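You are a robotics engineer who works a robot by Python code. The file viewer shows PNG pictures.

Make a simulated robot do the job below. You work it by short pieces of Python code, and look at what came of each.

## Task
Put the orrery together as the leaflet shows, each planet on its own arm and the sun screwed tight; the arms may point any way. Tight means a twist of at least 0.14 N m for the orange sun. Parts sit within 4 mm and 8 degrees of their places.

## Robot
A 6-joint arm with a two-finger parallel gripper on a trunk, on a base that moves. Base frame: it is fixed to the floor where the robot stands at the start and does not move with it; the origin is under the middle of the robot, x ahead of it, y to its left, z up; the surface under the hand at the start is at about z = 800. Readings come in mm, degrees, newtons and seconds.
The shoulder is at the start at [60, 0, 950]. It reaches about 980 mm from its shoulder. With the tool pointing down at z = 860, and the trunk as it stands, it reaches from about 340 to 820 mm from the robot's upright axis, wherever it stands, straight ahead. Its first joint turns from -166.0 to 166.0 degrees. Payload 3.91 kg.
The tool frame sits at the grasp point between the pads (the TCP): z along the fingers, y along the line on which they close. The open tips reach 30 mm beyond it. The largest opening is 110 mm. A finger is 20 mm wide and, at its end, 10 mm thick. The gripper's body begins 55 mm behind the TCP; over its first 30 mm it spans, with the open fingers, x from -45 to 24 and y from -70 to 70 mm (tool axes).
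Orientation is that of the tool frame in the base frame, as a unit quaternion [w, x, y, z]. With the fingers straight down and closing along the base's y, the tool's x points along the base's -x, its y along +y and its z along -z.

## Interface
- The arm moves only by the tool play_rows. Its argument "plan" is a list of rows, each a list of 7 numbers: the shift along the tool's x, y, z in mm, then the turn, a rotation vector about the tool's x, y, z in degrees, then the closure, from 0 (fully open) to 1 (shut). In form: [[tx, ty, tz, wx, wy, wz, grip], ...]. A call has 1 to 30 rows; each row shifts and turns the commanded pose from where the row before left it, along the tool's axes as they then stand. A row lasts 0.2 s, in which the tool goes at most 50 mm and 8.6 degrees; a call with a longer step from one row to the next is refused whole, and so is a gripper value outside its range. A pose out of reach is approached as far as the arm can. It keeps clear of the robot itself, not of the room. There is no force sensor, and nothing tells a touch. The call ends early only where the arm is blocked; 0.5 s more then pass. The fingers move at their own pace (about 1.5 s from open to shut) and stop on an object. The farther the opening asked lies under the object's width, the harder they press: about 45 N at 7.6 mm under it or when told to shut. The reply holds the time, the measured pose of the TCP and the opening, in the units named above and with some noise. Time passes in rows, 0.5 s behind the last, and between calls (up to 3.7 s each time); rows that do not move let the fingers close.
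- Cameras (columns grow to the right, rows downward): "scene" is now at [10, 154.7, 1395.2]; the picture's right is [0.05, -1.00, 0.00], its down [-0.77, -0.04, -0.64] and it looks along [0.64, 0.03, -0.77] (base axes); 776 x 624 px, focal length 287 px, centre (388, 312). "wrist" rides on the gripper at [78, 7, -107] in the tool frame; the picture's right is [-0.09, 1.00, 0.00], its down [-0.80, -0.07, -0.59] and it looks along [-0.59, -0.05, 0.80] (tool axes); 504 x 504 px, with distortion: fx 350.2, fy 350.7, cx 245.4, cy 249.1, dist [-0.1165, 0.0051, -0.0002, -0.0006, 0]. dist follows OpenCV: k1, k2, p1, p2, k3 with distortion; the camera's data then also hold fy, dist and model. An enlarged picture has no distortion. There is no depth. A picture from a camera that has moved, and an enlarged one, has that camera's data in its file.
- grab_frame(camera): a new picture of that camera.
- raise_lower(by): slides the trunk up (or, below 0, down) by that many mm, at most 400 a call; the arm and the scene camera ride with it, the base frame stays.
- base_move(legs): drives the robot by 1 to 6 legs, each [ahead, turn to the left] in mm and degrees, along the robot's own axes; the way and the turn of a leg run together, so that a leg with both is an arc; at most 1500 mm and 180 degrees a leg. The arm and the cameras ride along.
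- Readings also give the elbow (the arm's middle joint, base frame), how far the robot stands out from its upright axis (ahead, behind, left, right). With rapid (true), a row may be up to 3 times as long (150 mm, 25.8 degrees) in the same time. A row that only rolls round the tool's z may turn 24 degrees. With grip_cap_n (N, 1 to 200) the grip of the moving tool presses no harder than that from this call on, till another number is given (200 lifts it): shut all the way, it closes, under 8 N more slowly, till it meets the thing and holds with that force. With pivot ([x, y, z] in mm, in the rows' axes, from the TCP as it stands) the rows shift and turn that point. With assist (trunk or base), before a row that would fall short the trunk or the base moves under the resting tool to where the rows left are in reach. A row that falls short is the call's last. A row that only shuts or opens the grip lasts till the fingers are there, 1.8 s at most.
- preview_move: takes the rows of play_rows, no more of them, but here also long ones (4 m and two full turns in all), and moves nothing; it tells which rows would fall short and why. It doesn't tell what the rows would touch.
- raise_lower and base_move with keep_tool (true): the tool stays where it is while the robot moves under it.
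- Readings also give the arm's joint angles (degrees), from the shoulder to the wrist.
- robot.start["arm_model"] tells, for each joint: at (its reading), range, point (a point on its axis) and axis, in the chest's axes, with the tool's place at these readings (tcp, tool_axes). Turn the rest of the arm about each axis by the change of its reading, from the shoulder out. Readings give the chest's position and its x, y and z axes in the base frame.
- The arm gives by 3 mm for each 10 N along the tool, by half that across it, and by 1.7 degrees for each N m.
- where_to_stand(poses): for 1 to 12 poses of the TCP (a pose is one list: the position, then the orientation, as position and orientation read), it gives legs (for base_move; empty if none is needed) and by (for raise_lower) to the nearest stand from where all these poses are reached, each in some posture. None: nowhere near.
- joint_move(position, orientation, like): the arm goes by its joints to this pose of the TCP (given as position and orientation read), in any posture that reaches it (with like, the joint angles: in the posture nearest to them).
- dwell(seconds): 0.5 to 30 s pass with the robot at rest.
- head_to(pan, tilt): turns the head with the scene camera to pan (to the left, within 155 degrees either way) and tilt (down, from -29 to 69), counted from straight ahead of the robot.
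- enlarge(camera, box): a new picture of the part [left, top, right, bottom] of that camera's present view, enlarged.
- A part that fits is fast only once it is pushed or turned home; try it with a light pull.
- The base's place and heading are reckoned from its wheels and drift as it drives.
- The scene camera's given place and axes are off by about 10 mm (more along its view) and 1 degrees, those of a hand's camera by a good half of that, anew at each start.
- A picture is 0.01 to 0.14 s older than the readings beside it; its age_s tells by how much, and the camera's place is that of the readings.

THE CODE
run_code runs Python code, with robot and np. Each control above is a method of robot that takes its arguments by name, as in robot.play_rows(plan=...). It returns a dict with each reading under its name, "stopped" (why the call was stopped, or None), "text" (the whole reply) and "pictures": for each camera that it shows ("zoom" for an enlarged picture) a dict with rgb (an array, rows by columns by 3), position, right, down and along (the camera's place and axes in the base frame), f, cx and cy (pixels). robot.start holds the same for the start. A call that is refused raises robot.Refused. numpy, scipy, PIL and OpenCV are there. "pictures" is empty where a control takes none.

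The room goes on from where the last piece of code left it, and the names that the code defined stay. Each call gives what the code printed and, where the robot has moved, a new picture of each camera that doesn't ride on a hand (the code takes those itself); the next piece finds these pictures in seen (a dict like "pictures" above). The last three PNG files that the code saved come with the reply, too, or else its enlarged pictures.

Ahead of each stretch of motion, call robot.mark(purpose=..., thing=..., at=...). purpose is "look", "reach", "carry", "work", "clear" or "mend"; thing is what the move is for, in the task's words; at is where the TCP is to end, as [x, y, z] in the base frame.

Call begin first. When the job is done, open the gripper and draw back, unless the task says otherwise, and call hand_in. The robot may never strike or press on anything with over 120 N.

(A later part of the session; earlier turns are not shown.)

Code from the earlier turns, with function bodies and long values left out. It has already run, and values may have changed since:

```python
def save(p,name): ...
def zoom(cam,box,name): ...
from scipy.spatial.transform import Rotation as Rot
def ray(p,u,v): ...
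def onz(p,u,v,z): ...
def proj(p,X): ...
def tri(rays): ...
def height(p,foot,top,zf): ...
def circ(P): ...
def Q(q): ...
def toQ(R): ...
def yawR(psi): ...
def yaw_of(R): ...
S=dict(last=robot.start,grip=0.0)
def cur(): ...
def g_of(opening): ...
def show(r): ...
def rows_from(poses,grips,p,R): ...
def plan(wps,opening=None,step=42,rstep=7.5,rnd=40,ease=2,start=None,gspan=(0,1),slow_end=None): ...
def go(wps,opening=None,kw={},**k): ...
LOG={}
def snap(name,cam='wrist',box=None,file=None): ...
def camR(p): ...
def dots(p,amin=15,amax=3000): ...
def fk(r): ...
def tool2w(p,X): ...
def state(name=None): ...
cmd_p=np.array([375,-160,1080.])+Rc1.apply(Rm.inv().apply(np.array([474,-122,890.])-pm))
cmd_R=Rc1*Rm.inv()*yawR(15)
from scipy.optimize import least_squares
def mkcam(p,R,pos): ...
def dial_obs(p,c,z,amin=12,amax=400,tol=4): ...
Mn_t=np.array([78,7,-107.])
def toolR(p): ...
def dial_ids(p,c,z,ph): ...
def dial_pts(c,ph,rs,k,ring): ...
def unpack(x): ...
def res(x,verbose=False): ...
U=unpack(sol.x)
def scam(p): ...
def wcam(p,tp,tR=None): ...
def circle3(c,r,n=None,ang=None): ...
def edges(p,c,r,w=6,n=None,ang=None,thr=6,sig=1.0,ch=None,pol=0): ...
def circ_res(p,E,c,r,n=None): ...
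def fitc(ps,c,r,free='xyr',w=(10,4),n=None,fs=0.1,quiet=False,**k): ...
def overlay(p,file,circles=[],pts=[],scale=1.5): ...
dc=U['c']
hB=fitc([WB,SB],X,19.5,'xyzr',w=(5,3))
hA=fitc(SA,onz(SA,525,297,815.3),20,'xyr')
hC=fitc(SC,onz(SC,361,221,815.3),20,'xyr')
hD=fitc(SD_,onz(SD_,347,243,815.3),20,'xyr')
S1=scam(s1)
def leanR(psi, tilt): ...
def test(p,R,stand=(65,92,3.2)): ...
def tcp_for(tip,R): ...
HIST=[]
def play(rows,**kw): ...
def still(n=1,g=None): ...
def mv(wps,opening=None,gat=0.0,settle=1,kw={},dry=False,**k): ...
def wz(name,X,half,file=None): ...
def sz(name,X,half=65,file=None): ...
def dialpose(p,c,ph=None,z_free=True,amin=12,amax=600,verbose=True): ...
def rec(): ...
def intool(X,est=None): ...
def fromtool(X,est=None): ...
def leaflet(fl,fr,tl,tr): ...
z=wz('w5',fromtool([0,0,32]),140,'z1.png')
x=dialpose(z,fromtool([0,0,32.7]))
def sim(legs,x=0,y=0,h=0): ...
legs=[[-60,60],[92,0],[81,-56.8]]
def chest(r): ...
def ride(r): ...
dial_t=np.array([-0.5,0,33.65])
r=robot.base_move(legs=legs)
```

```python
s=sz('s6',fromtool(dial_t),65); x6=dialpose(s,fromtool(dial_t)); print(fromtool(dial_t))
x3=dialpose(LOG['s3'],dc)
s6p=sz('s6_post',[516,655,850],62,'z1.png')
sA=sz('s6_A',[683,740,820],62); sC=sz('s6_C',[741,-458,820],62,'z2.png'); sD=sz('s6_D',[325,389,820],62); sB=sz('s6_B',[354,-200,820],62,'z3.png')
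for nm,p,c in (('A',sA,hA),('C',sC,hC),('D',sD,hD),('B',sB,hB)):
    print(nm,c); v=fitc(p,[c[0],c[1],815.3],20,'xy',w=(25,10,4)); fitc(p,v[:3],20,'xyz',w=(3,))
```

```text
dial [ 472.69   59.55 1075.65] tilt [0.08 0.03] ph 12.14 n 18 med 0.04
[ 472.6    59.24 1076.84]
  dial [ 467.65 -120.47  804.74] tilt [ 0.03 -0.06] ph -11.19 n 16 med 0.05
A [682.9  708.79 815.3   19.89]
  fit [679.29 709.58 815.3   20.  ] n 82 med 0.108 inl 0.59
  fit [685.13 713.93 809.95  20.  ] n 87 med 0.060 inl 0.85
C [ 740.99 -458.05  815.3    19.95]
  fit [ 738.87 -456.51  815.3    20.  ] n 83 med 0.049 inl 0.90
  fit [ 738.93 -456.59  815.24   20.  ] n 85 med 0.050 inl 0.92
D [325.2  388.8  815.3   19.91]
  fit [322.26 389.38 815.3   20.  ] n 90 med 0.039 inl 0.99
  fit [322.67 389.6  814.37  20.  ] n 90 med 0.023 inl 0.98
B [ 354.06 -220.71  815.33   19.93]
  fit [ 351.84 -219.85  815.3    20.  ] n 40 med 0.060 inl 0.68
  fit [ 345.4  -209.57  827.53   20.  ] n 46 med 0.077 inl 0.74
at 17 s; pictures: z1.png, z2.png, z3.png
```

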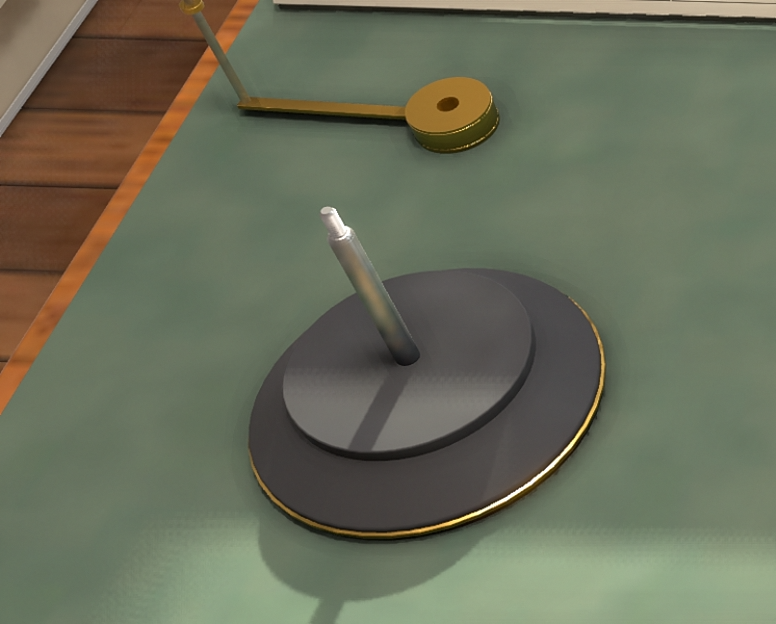

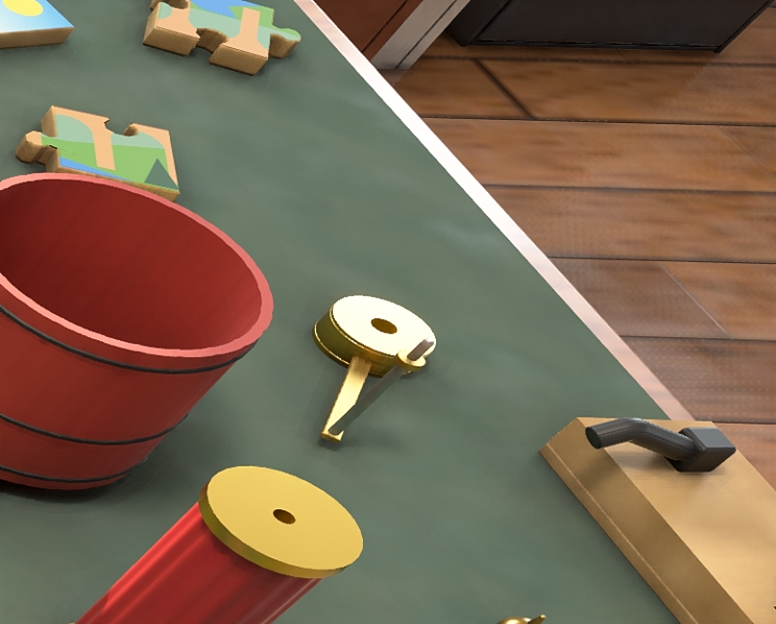

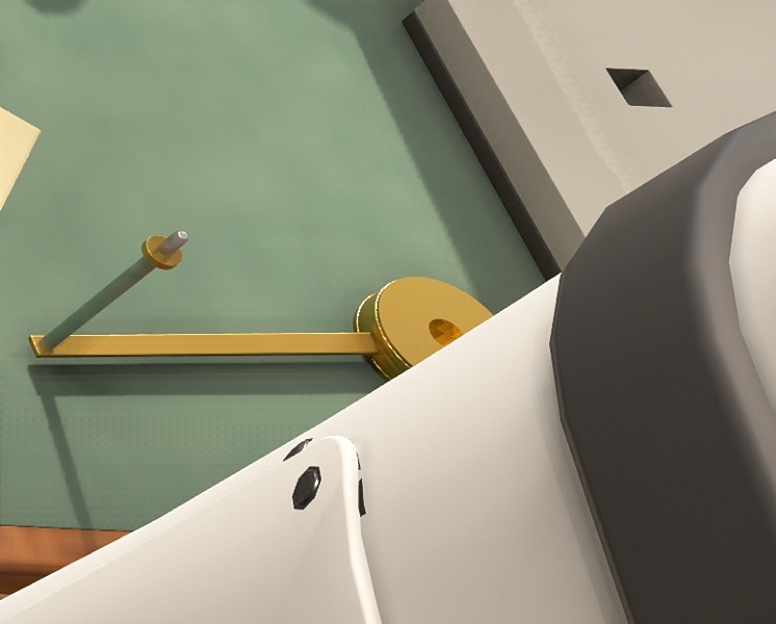

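```python
post=np.array([513,656,911.])
robot.mark(purpose='carry',thing='dial',at=[513,656,864])
mv([((465,250,1110),8),((478,520,990),8)],rnd=120,settle=2)
z=wz('w7_post',post-[0,0,35],70,'z1.png')
s=sz('s7_post',[500,600,900],75,'z2.png')
snap('w7',file='z3.png'); 
```

```text
t 20.1 pos [479.5, 522.1, 988.5] yaw 7.80 zaxis [-0.01  0.11] open 35.3 j [-45.4, 23.1, 0.0, 89.8, 0.1, 67.0, 41.0] stopped None
 cmd [478. 520. 990.] | rd [ 1.5  2.1 -1.5] fk [ 0.99  0.36 -0.87] cam [ 2.87  0.42 -0.9 ] | rot err [ 0.19  0.09 -0.2 ]
at 20 s; pictures: scene, z1.png, z2.png, z3.png
```

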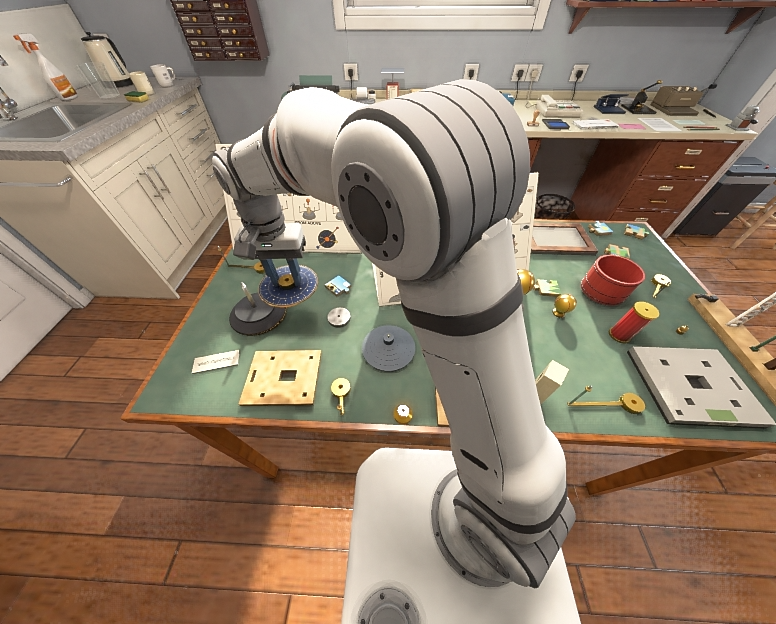

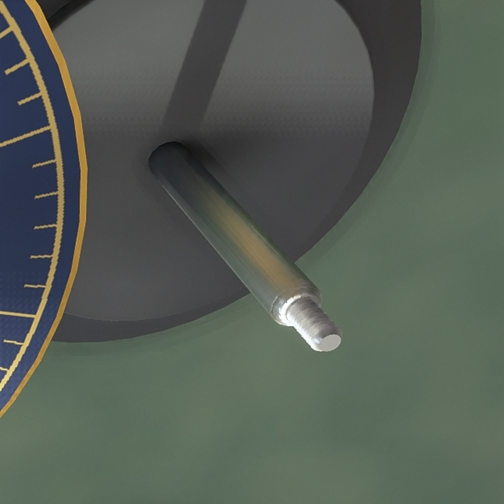

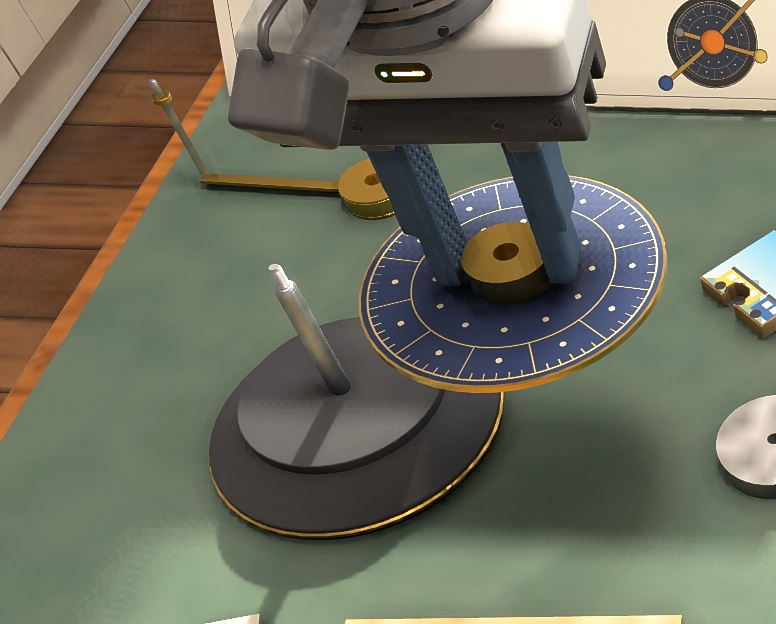

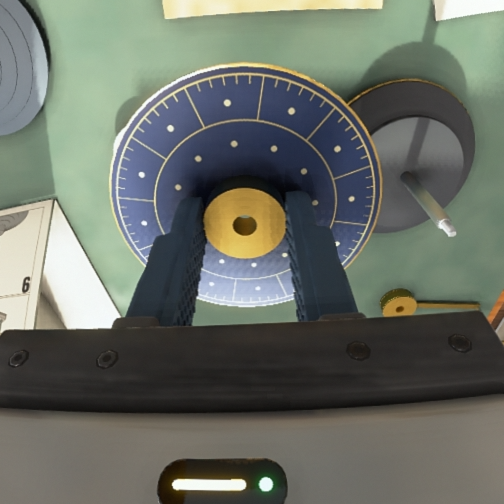

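```python
s=LOG['s7_post']; x7=dialpose(s,fromtool(dial_t)); 
tR=Rot.from_rotvec(np.radians([0.12,0.05,-0.17]))*S['cmd'][1]
S['est']=(x7[:3]-tR.apply(dial_t),tR); print(S['est'][0])
zb=wz('w7_base',post-[0,0,70],92); zp=wz('w7_post',post-[0,0,35],70); zt=wz('w7_tip',post,42)
zd=wz('w7_dial',fromtool(dial_t),140); dialpose(zd,fromtool(dial_t))
s6p=LOG['s6_post']; s7b=sz('s7_base',[513,656,850],62)
c0=onz(s6p,405,356,827.9); print(c0)
r0=np.linalg.norm(onz(s6p,283,392,827.9)-c0); print(r0)
v=fitc([s6p],c0,r0,'xyr',w=(8,3),thr=1.5,sig=1.2)
v1=fitc([zb],v[:3],v[3],'xyz',w=(10,4,3),thr=1.0,sig=1.2)
v2=fitc([zb,s6p,s7b],v[:3],v[3],'xyzr',w=(8,4,3),thr=1.0,sig=1.2)
overlay(zb,'z1.png',[v2]); overlay(s6p,'z2.png',[v2],scale=1.3); overlay(zt,'z3.png',[np.r_[v2[:2],v2[2]+84.5,3]])
```

```text
dial [480.67 519.44 954.81] tilt [0.15 0.11] ph 11.61 n 18 med 0.05
[480.2  519.3  988.46]
  dial [480.71 519.46 954.86] tilt [0.14 0.1 ] ph 11.61 n 19 med 0.07
[512.78 656.54 827.9 ]
48.4392112288118
  fit [512.61 655.06 827.9   49.72] n 85 med 0.081 inl 0.76
  fit [510.77 654.56 829.48  49.72] n 61 med 0.062 inl 0.70
  fit [510.2  653.49 830.85  49.58] n 221 med 0.240 inl 0.43
at 20 s; pictures: z1.png, z2.png, z3.png
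```

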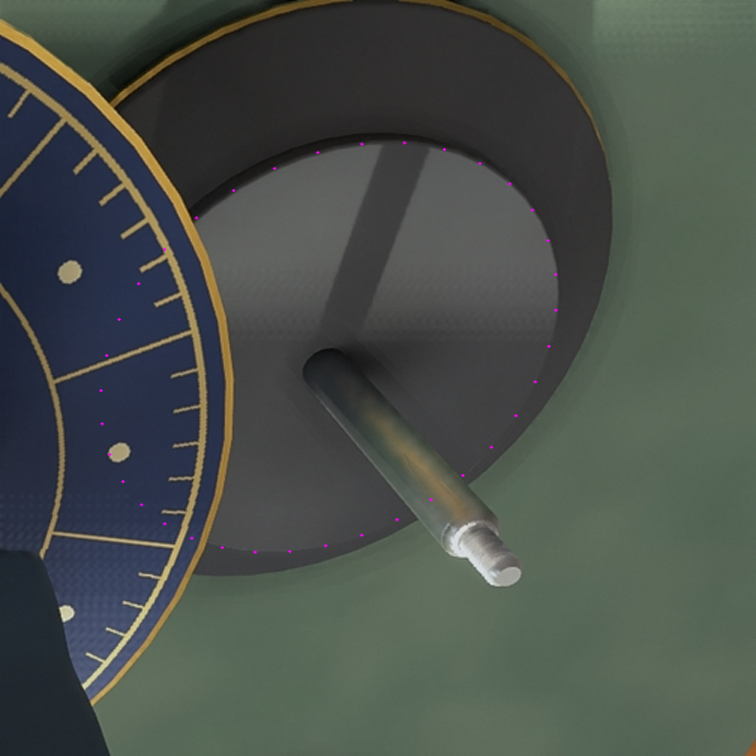

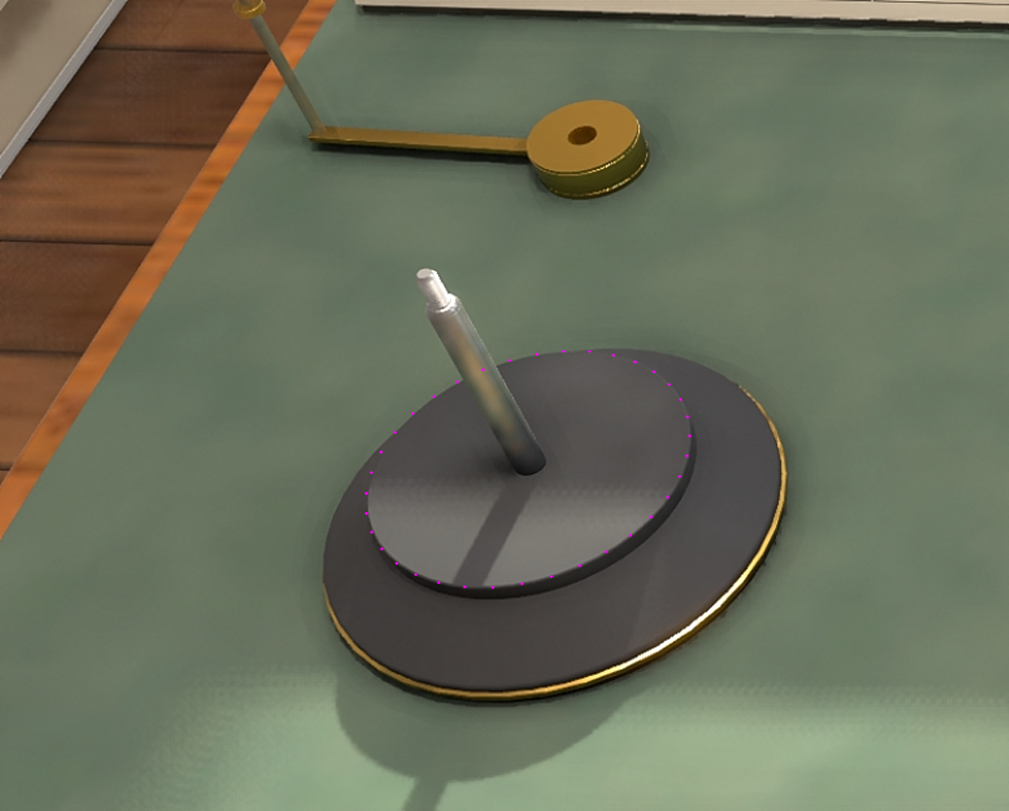

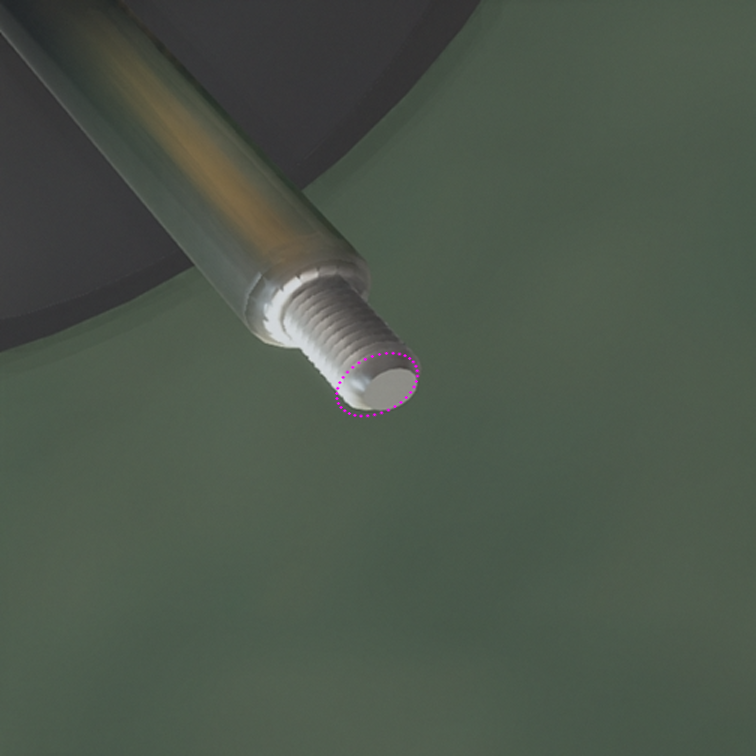

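```python
for R_ in (49.5,50.0):
    print(R_)
    for nm,p in (('wrist',zb),('s6',s6p),('s7',s7b)):
        fitc([p],[511.5,655,829],R_,'xyz',w=(8,4,2.5),thr=1.0,sig=1.2,fs=0.07)
s7t=sz('s7_tip',[511,655,912],52)
def crop(p,X,half,file,scale=8,circles=[],pts=[]):
    u,v=np.round(proj(p,X)).astype(int); q=dict(p); q['rgb']=np.ascontiguousarray(p['rgb'][v-half:v+half,u-half:u+half]); q['cx']=p['cx']-(u-half); q['cy']=p['cy']-(v-half)
    overlay(q,file,circles,pts,scale); return q
qs=crop(s7t,[511,655,908],40,'z1.png',10); qw=crop(zt,[511,655,908],80,'z2.png',5)
```

```text
49.5
  fit [510.29 653.98 830.63  49.5 ] n 59 med 0.048 inl 0.68
  fit [510.63 653.29 830.41  49.5 ] n 84 med 0.072 inl 0.67
  fit [511.22 654.76 829.31  49.5 ] n 69 med 0.062 inl 0.67
50.0
  fit [511.41 655.37 827.96  50.  ] n 59 med 0.048 inl 0.66
  fit [515.11 657.3  824.73  50.  ] n 84 med 0.073 inl 0.67
  fit [515.7  658.79 823.61  50.  ] n 69 med 0.063 inl 0.67
at 20 s; pictures: z1.png, z2.png
```

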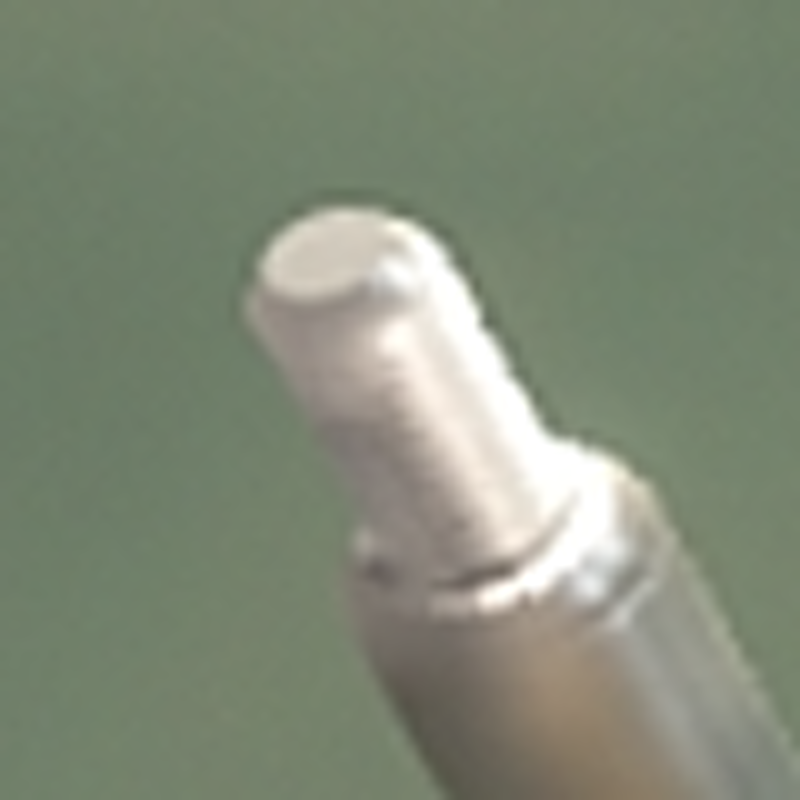

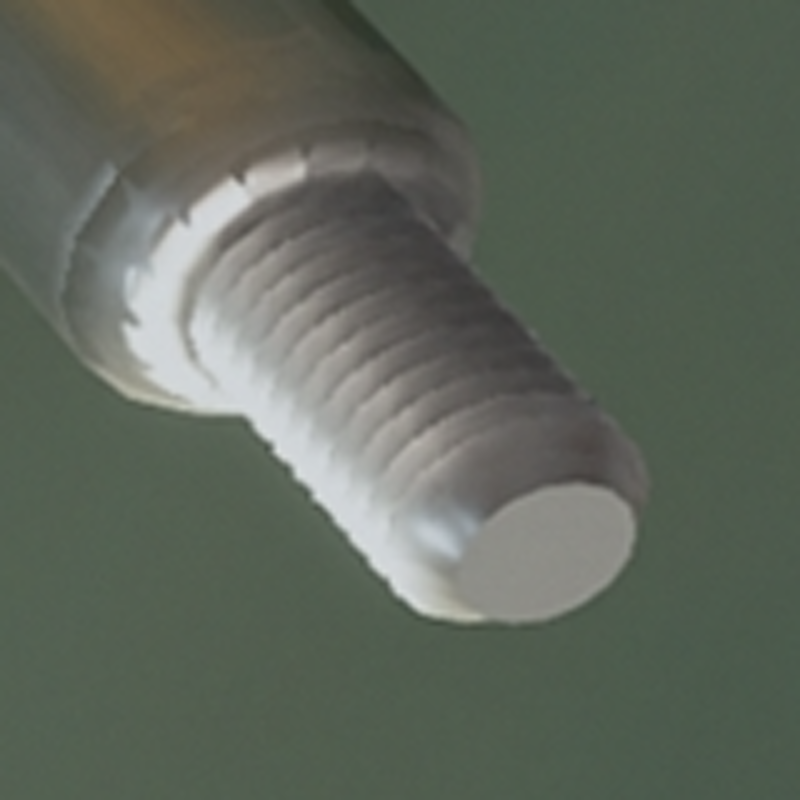

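```python
def cray(q,u,v,scale): return ray(q,(u+.5)/scale-.5,(v+.5)/scale-.5)
r1=cray(qs,338,256,10); r2=cray(qw,546,552,5); print(tri([r1,r2]),np.degrees(np.arccos(r1[1]@r2[1])))
for z in (912,913,914,915,916): print(z,r1[0]+r1[1]*(z-r1[0][2])/r1[1][2],r2[0]+r2[1]*(z-r2[0][2])/r2[1][2])
v=fitc([zb,s7b],[510,653.6,831.3],49.35,'xyzr',w=(4,2.5),thr=1.0,sig=1.2,fs=0.07)
# hub A as a check on the table's height
a1=wz('w7_A',[679,709,815],42,'z1.png'); a2=sz('s7_A',[679,709,815],52)
fitc([a1],[679.3,709.6,815.3],20,'xyz',w=(15,8,3),thr=3)
vA=fitc([a1,a2],[679.3,709.6,815.3],20,'xyzr',w=(10,5,3),thr=3); overlay(a1,'z1.png',[vA])
sB=sz('s7_B',[352,-220,815],52); vB=fitc([sB],[352,-220,815.3],20,'xy',w=(10,5,3)); fitc([sB],vB[:3],19.93,'xyz',w=(3,))
sD=sz('s7_D',[322,389,815],52); vD=fitc([sD],[322,389,815.3],20,'xy',w=(10,5,3)); fitc([sD],vD[:3],19.93,'xyz',w=(3,))
```

```text
(array([510.11, 653.93, 915.98]), [0.24825861195942123, 0.24825861195970847]) 9.614924572334377
912 [513.71 656.92 912.  ] [512.6 657.3 912. ]
913 [512.79 656.09 913.  ] [511.99 656.53 913.  ]
914 [511.86 655.26 914.  ] [511.37 655.76 914.  ]
915 [510.93 654.43 915.  ] [510.75 654.99 915.  ]
916 [510.   653.59 916.  ] [510.13 654.22 916.  ]
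  fit [510.24 653.81 830.68  49.48] n 127 med 0.099 inl 0.62
  fit [676.44 708.59 817.74  20.  ] n 43 med 0.145 inl 0.60
  fit [682.22 712.52 812.6   19.99] n 118 med 0.060 inl 0.79
  fit [ 352.47 -219.52  815.3    20.  ] n 87 med 0.107 inl 0.76
  fit [ 352.84 -220.32  814.46   19.93] n 82 med 0.023 inl 0.83
  fit [322.17 389.75 815.3   20.  ] n 90 med 0.069 inl 1.00
  fit [322.07 389.73 815.52  19.93] n 90 med 0.023 inl 0.97
at 20 s; pictures: z1.png
```

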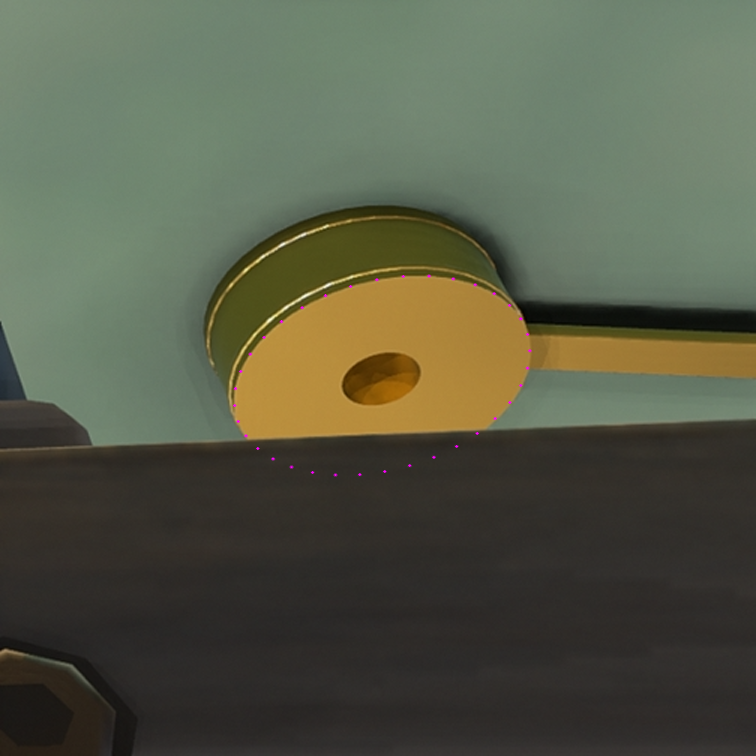

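```python
S['cmd']=S['est']; post=np.array([510.1,653.9,916.0]); plate=np.array([510.15,653.85,830.8])
R=yawR(8); tp=post+[0,0,4+3.4]-R.apply(dial_t); print(tp)
mv([(tp+[0,0,25],8),(tp,8)],rnd=20,step=32,settle=3)
s=sz('s8',[510,654,880],62,'z1.png'); x=dialpose(s,fromtool(dial_t)); print('off',x[:3]-post)
def rimcheck(p,ref):
    out=[]
    for q in (ref,p):
        out.append(fitc([q],[510.1,653.9,808],72.5,'xy',w=(8,4,3),ang=np.arange(150,290,2),ch=(1,0,-1),pol=1,thr=2))
    return out[1]-out[0]
print(rimcheck(s,s7b))
z=wz('w8',fromtool([0,0,22]),42,'z2.png')
```

```text
[509.6  653.83 957.05]
t 22.9 pos [509.4, 654.9, 956.7] yaw 7.80 zaxis [-0.01  0.11] open 35.3 j [-51.1, 43.5, 0.0, 60.3, 0.1, 76.1, 46.7] stopped None
 cmd [509.6  653.83 957.05] | rd [-0.2   1.07 -0.35] fk [-1.39  1.34  0.62] cam [-0.5   1.12  2.14] | rot err [ 0.11  0.01 -0.13]
  dial [510.09 653.03 923.84] tilt [0.15 0.09] ph 11.61 n 17 med 0.05
off [-0.01 -0.87  7.84]
  fit [509.95 653.72 808.    72.5 ] n 70 med 0.127 inl 0.63
  fit [509.96 654.01 808.    72.5 ] n 51 med 0.189 inl 0.51
[0.01 0.3  0.   0.  ]
at 23 s; pictures: scene, z1.png, z2.png
```

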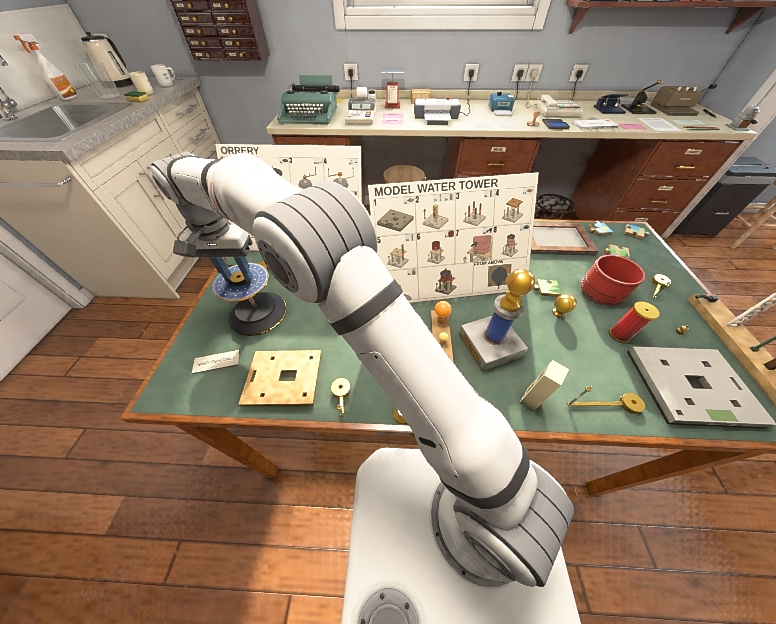

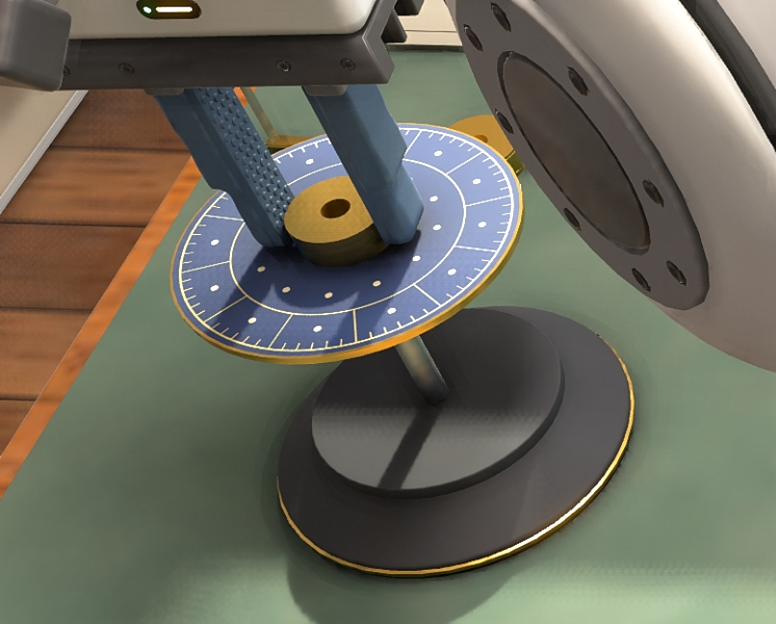

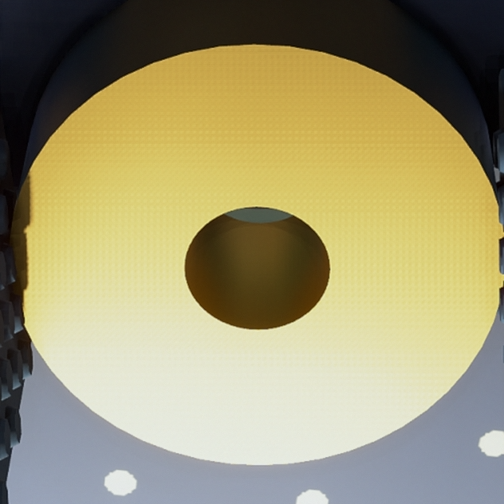

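```python
def rows_from(poses,grips,p,R):
    rows=[]
    for (pn,Rn),g in zip(poses,grips):
        t=np.round(R.inv().apply(pn-p),1); w=np.round(np.degrees((R.inv()*Rn).as_rotvec()),1)
        rows.append([float(x) for x in (*t,*w,g)]); p,R=p+R.apply(t),R*Rot.from_rotvec(np.radians(w))
    return rows
tR=Rot.from_rotvec(np.radians([0.13,0.06,-0.17]))*yawR(8)
S['cmd']=(x[:3]-tR.apply(dial_t),tR)
tp=np.r_[post[:2]+[0,0.1],906.0+3.4]-R.apply(dial_t)
mv([(tp+[0,0,9],8),(tp,8)],rnd=3,step=7,ease=1,settle=3)
s=sz('s9',[510,654,880],62); x=dialpose(s,fromtool(dial_t)); print('off',x[:3]-post)
z=wz('w9',fromtool([0,0,22]),42)
h=fitc([z],fromtool(dial_t-[0,0,12.6]),5.18,'xy',w=(8,3)); print(intool(h[:3]))
crop(z,h[:3],100,'z1.png',6,circles=[np.r_[h[:2],h[2]-(x[2]+12.6-916),2.0]])
```

```text
t 24.4 pos [509.3, 657.2, 943.9] yaw 8.26 zaxis [ 0.15 -0.45] open 35.3 j [-51.2, 44.3, 0.0, 60.9, -0.3, 75.0, 46.4] stopped None
 cmd [509.58 653.9  943.09] | rd [-0.28  3.3   0.81] fk [-0.54  2.18  1.3 ] cam [-1.1   2.53  0.5 ] | rot err [-0.34  0.02  0.25]
  dial [510.49 653.6  910.07] tilt [-0.38  0.06] ph 12.11 n 17 med 0.05
off [ 0.39 -0.3  -5.93]
  fit [510.28 654.07 922.04   5.18] n 90 med 0.081 inl 1.00
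[-0.73  0.06 21.05]
at 24 s; pictures: scene, z1.png
```

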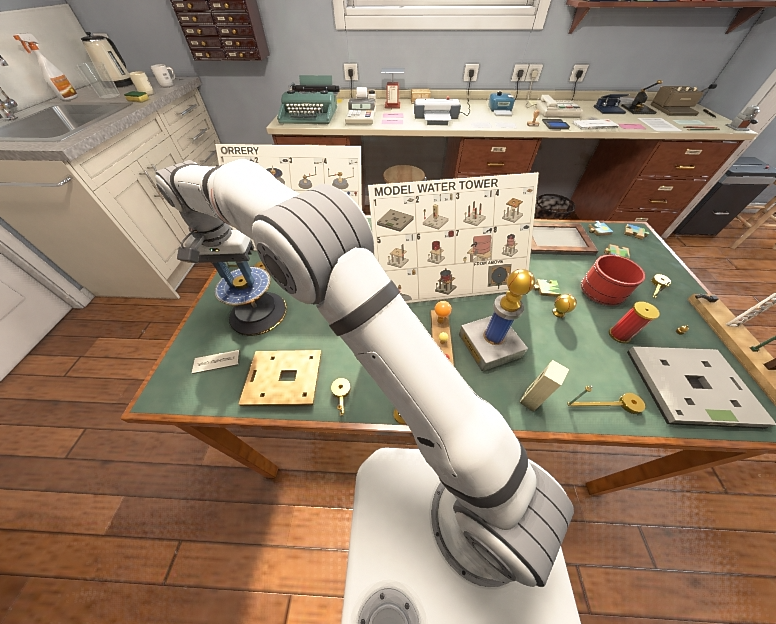

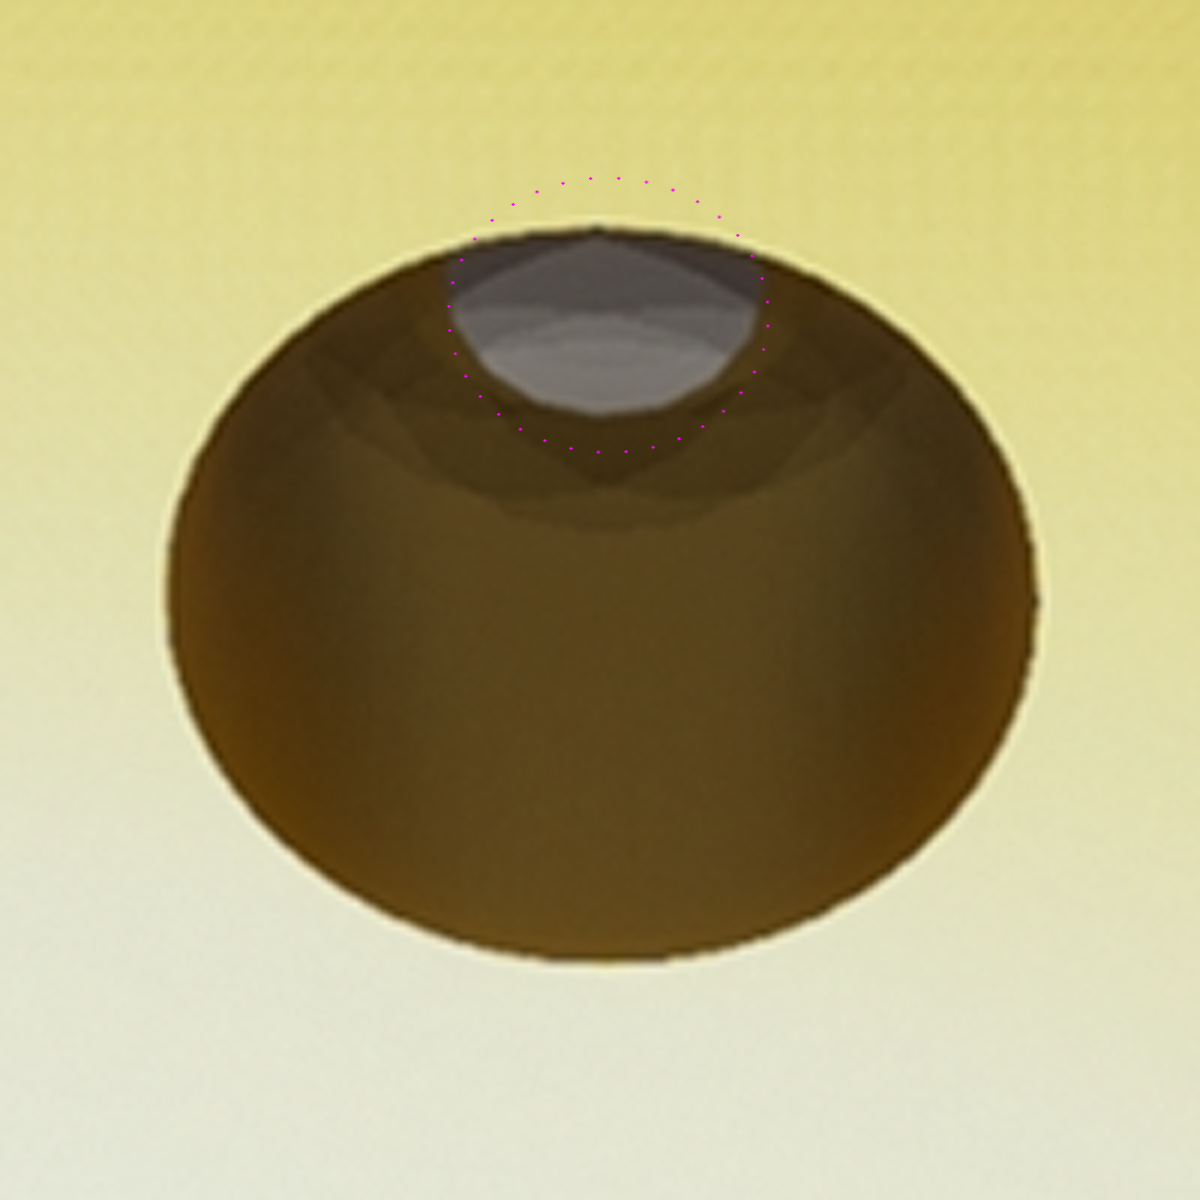

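```python
S['cmd']=(S['cmd'][0]+[0.2,-0.2,0.3],Rot.from_rotvec(np.radians([-0.22,0,0.24]))*yawR(8))
tp=np.r_[post[:2],plate[2]+3.4-1.5]-R.apply(dial_t); print(tp)
p0=S['cmd'][0]
rows=rows_from([(np.r_[tp[:2],z],R) for z in (940.5,937,932,924,914,903,892,882,875,870,867.5,tp[2])],[1.0]*12,*S['cmd'])+still(2)
play(rows)
s=sz('s10',[510,654,860],62,'z1.png'); x=dialpose(s,fromtool(dial_t)); print('off',x[:3]-plate)
z=wz('w10',fromtool([0,0,22]),140,'z2.png'); x=dialpose(z,fromtool(dial_t)); print(intool(x[:3]))
```

```text
[509.6  653.83 866.35]
t 27.3 pos [508.1, 657.5, 867.3] yaw 7.80 zaxis [-0.12  0.11] open 35.3 j [-51.2, 47.5, 0.0, 67.1, 0.0, 65.4, 46.8] stopped None
 cmd [509.61 653.84 866.39] | rd [-1.51  3.66  0.91] fk [-1.72  2.63  1.74] cam [-0.41  2.06  2.13] | rot err [ 0.09  0.04 -0.22]
  dial [509.53 653.77 834.72] tilt [0.04 0.02] ph 11.61 n 16 med 0.03
off [-0.62 -0.08  3.92]
  dial [510.18 653.92 832.75] tilt [ 0.03 -0.05] ph 11.83 n 18 med 0.06
[-0.59  0.01 33.64]
at 27 s; pictures: scene, z1.png, z2.png
```

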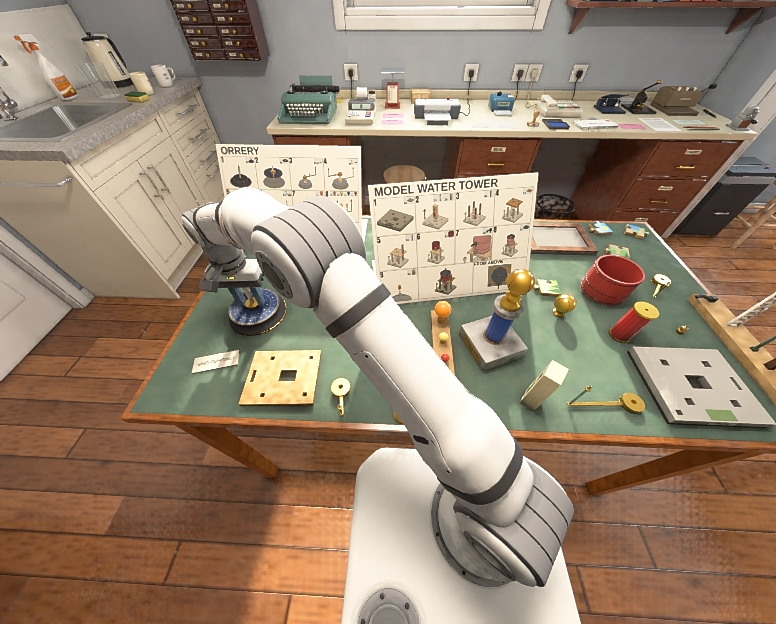

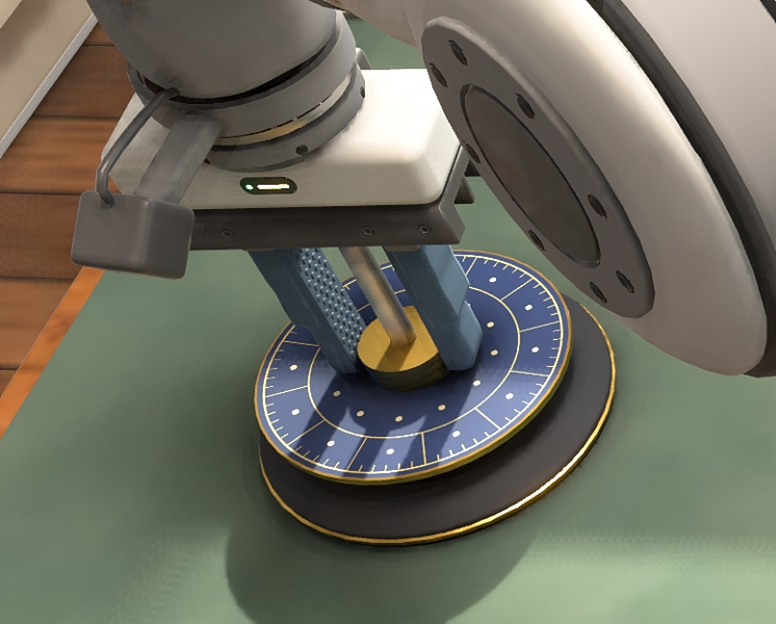

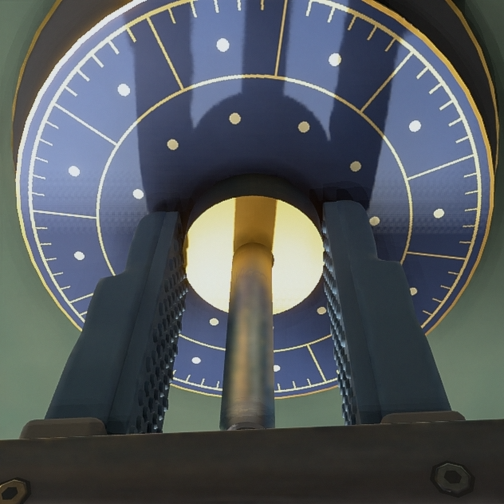

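```python
robot.mark(purpose='clear',thing='dial',at=[510,654,1000])
o=g_of(62)
rows=still(1,o); S['grip']=o
p0=S['cmd'][0]
rows+=mv([(np.r_[p0[:2],1010],8),((445,170,1105),-35),((368,-190,1060),-78),((352.5,-219.8,885),-83.5)],rnd=70,settle=2,dry=True,step=46)
print(len(rows),robot.preview_move(plan=rows[:30])['text'])
play(rows[:5])
robot.mark(purpose='reach',thing='longest arm',at=[352.5,-219.8,832])
play(rows[5:])
z=wz('w11',[352.5,-219.8,815],60)
v=fitc([z],[352.5,-219.8,815],19.93,'xyz',w=(25,8,3)); h=fitc([z],v[:3],5.19,'xy',w=(8,3)); overlay(z,'z1.png',[v,h])
s=sz('s11',[510,654,860],52,'z2.png'); x=dialpose(s,[510,654,834.7]); print(x[:3]-plate)
```

```text
31 every row is in reach
t 29.2 pos [507.6, 646.0, 992.6] yaw 7.80 zaxis [-0.12  0.11] open 62.1 j [-50.6, 41.0, 0.0, 59.3, 0.0, 79.6, 46.2] stopped None
 cmd [507.73 639.78 992.  ] | rd [-0.13  6.22  0.6 ] fk [-0.07  4.19  1.24] cam [-0.63  3.77  2.21] | rot err [ 0.04  0.04 -0.13]
t 35.1 pos [350.5, -216.9, 884.3] yaw -83.27 zaxis [ 0.26 -0.23] open 62.1 j [58.1, 11.8, 0.0, 125.1, 0.2, 42.9, 28.5] stopped None
 cmd [ 352.5  -219.82  885.  ] | rd [-2.    2.92 -0.7 ] fk [-2.24  1.81 -0.33] cam [-2.97  0.87  0.27] | rot err [-0.17 -0.2   0.13]
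  fit [ 354.56 -222.29  814.65   19.93] n 79 med 0.037 inl 0.90
  fit [ 354.59 -222.3   814.65    5.19] n 90 med 0.057 inl 0.99
  dial [509.9  653.96 834.37] tilt [ 0.01 -0.01] ph 11.57 n 22 med 0.04
[-0.25  0.11  3.57]
at 35 s; pictures: scene, z1.png, z2.png
```

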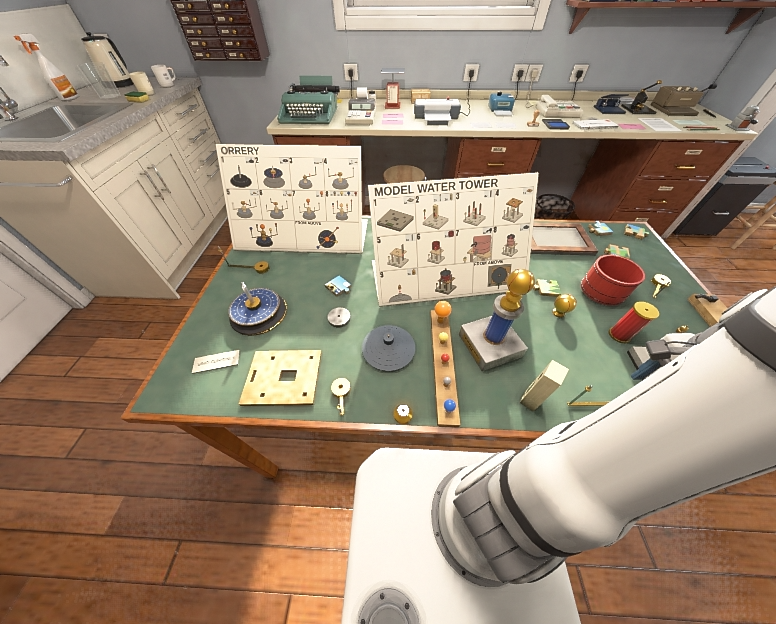

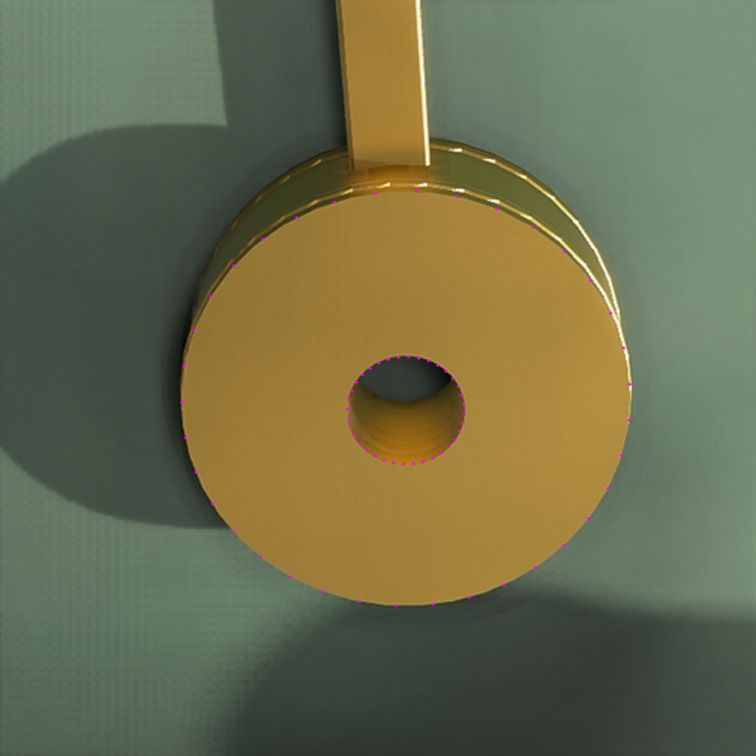

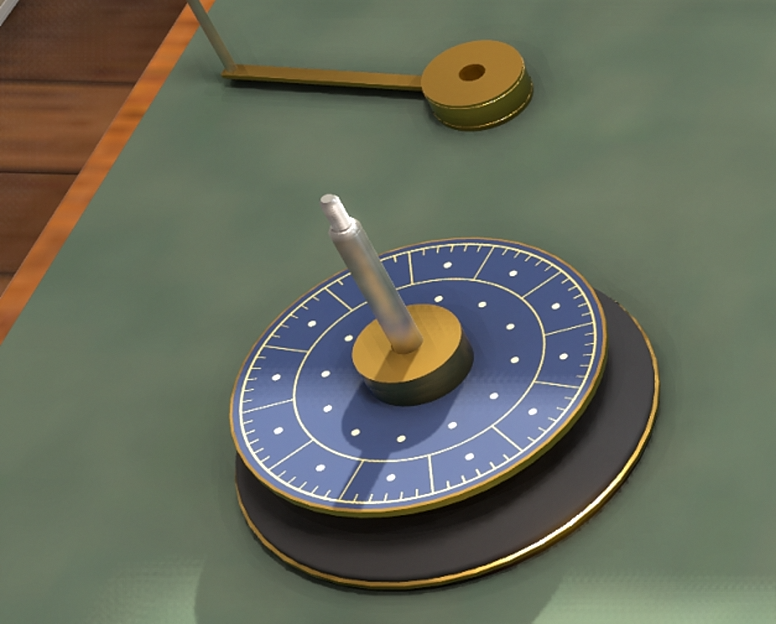

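```python
dial_top=x[:3].copy(); post=np.array([509.95,653.95,916.0])
hb=h[:3].copy()
mv([(np.r_[hb[:2],855],-83.5),(np.r_[hb[:2],hb[2]-14+2.5+30],-83.5)],step=20,rnd=12,settle=1)
z=wz('w12',hb,75); v=fitc([z],hb,19.93,'xyz',w=(15,6,3)); print(intool(v[:3])); overlay(z,'z1.png',[v])
```

```text
t 36.2 pos [353.8, -218.8, 831.2] yaw -83.27 zaxis [ 0.25 -0.07] open 62.1 j [58.0, 17.9, 0.0, 127.2, 0.2, 34.8, 28.6] stopped None
 cmd [ 354.57 -222.32  833.1 ] | rd [-0.77  3.52 -1.9 ] fk [-2.55  2.93 -0.78] cam [-3.29  2.98  0.17] | rot err [ 0.04 -0.16  0.15]
  fit [ 354.75 -223.    813.82   19.93] n 82 med 0.016 inl 0.96
[-0.69  0.11 19.28]
at 36 s; pictures: scene, z1.png
```

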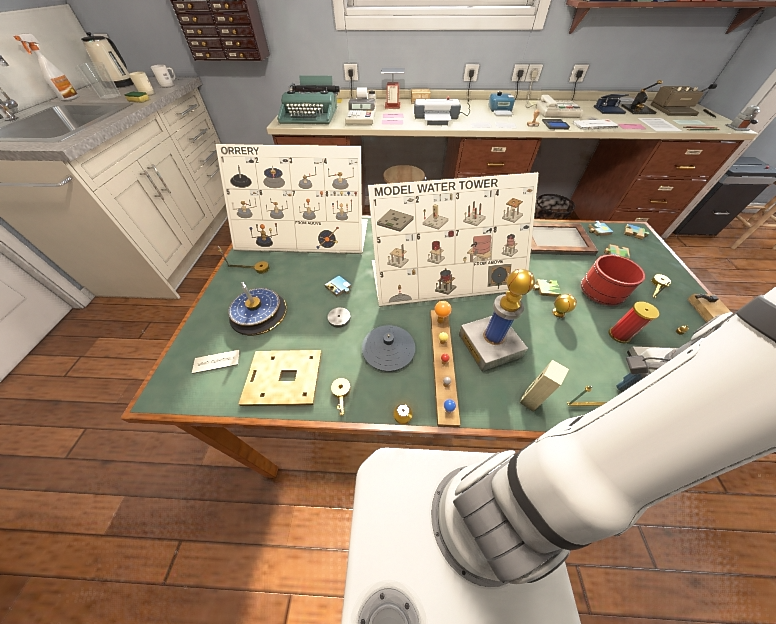

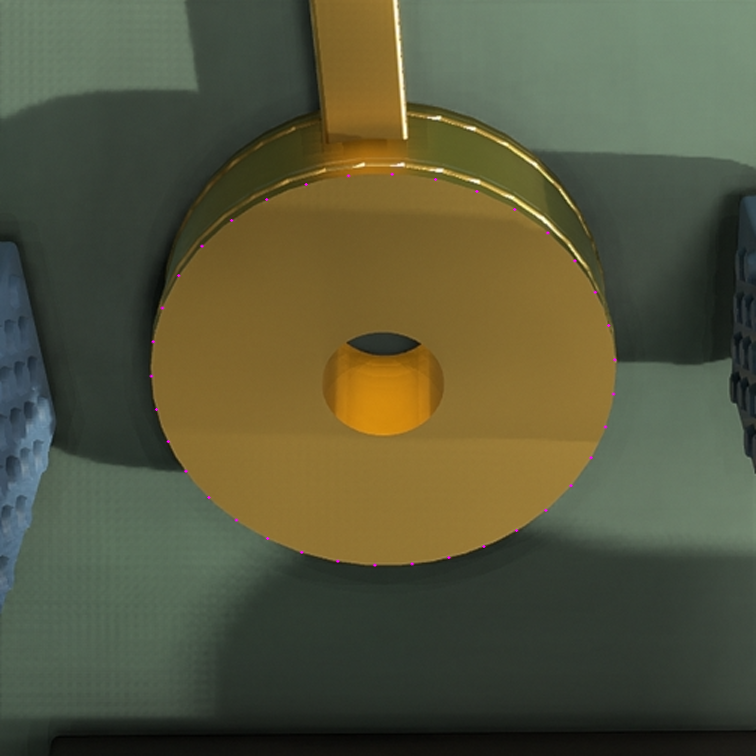

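```python
def hub_in_tool(name,guess,nguess=None,file=None,R_=19.93):
    """top face centre and normal of the held hub, in tool axes"""
    z=wz(name,fromtool(guess),62); n=S['est'][1].apply([0,0,-1.] if nguess is None else nguess)
    v=fitc([z],fromtool(guess),R_,'xyz',w=(20,8,3),n=n,quiet=True); h=fitc([z],v[:3],5.19,'xyz',w=(8,3),n=n,quiet=True)
    E=edges(z,v[:3],R_,3,n); Eh=edges(z,h[:3],5.19,3,n)
    def f(x):
        nn=Rot.from_rotvec(np.radians([x[3],x[4],0])).apply(n); return np.r_[circ_res(z,E,x[:3],R_,nn),circ_res(z,Eh,x[:3],x[5],nn)]
    so=least_squares(f,np.r_[v[:3],0,0,5.19],loss='cauchy',f_scale=0.04); x=so.x; nn=Rot.from_rotvec(np.radians([x[3],x[4],0])).apply(n)
    ct,nt=intool(x[:3]),S['est'][1].inv().apply(nn)
    print('  hub in tool',ct,'normal(deg)',np.degrees(np.arctan2(nt[:2],-nt[2])),'world tilt',np.degrees(nn[:2]),'hole r %.2f med %.3f'%(x[5],np.median(abs(so.fun))))
    if file: overlay(z,file,[np.r_[x[:3],R_,nn],np.r_[x[:3],5.19,nn]])
    return ct,nt
hub_in_tool('w12b',[-0.7,0.1,19.3])
play(still(1,1.0))
ct,nt=hub_in_tool('w13',[-0.7,0,19.3])
robot.mark(purpose='carry',thing='longest arm',at=[510,654,880])
p0=S['cmd'][0]; R=yawR(25); tp=post+[0,0,14+10]-R.apply(ct)
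mv([(np.r_[p0[:2],1075],-83.5),((440,110,1110),-35),((495,560,1010),20),(tp+[0,0,25],25),(tp,25)],rnd=80,settle=2,step=44)
ct,nt=hub_in_tool('w14',ct,file='z1.png')
z=wz('w14_dial',dial_top,110,'z2.png'); x=dialpose(z,dial_top); print('dial - scene value',x[:3]-dial_top)
s=sz('s14',[490,640,890],62,'z3.png')
```

```text
hub in tool [-0.73  0.12 19.33] normal(deg) [0.04 0.19] world tilt [0.21 0.08] hole r 5.27 med 0.010
t 37.4 pos [353.7, -218.7, 831.5] yaw -83.68 zaxis [ 0.17 -0.15] open 39.0 j [58.0, 17.9, 0.0, 127.2, 0.1, 34.7, 28.9] stopped None
 cmd [ 354.57 -222.32  833.1 ] | rd [-0.87  3.62 -1.6 ] fk [-1.25  3.63 -1.06] cam [-1.38  1.22 -0.32] | rot err [-0.03 -0.21  0.01]
  hub in tool [-0.19  0.12 17.22] normal(deg) [0.88 0.25] world tilt [0.18 0.92] hole r 5.14 med 0.085
t 43.9 pos [510.6, 656.0, 956.9] yaw 24.96 zaxis [ 0.39 -0.15] open 0.0 j [-51.1, 43.7, 0.0, 60.0, -0.3, 76.1, 29.7] stopped None
 cmd [509.86 653.74 957.19] | rd [ 0.74  2.26 -0.29] fk [ 1.31  2.66 -0.25] cam [ 0.34  2.19 -1.44] | rot err [ 0.05 -0.29 -0.15]
Traceback (most recent call last):
  File "code32", line 5, in hub_in_tool
    v=fitc([z],fromtool(guess),R_,'xyz',w=(20,8,3),n=n,quiet=True); h=fitc([z],v[:3],5.19,'xyz',w=(8,3),n=n,quiet=True)
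                                                                      ~~~~^^^^^^^^^^^^^^^^^^^^^^^^^^^^^^^^^^^^^^^^^^^^^
  File "code16", line 37, in fitc
    s=least_squares(f,v[idx],loss='soft_l1',f_scale=fs); s=least_squares(f,s.x,loss='cauchy',f_scale=fs); v[idx]=s.x
  File "code16", line 36, in f
    u=v.copy(); u[idx]=x; return np.concatenate([circ_res(p,E,u[:3],u[3],n) for p,E in zip(ps,Es)])
                                                 ~~~~~~~~^^^^^^^^^^^^^^^^^^
  File "code16", line 29, in circ_res
    D=np.outer((E[:,0]-p['cx'])/p['f'],p['right'])+np.outer((E[:,1]-p['cy'])/p['f'],p['down'])+p['along']
                ~^^^^^
IndexError: too many indices for array: array is 1-dimensional, but 2 were indexed
at 44 s; pictures: scene, 157_zoom.png, 161_zoom.png, 166_zoom.png
```

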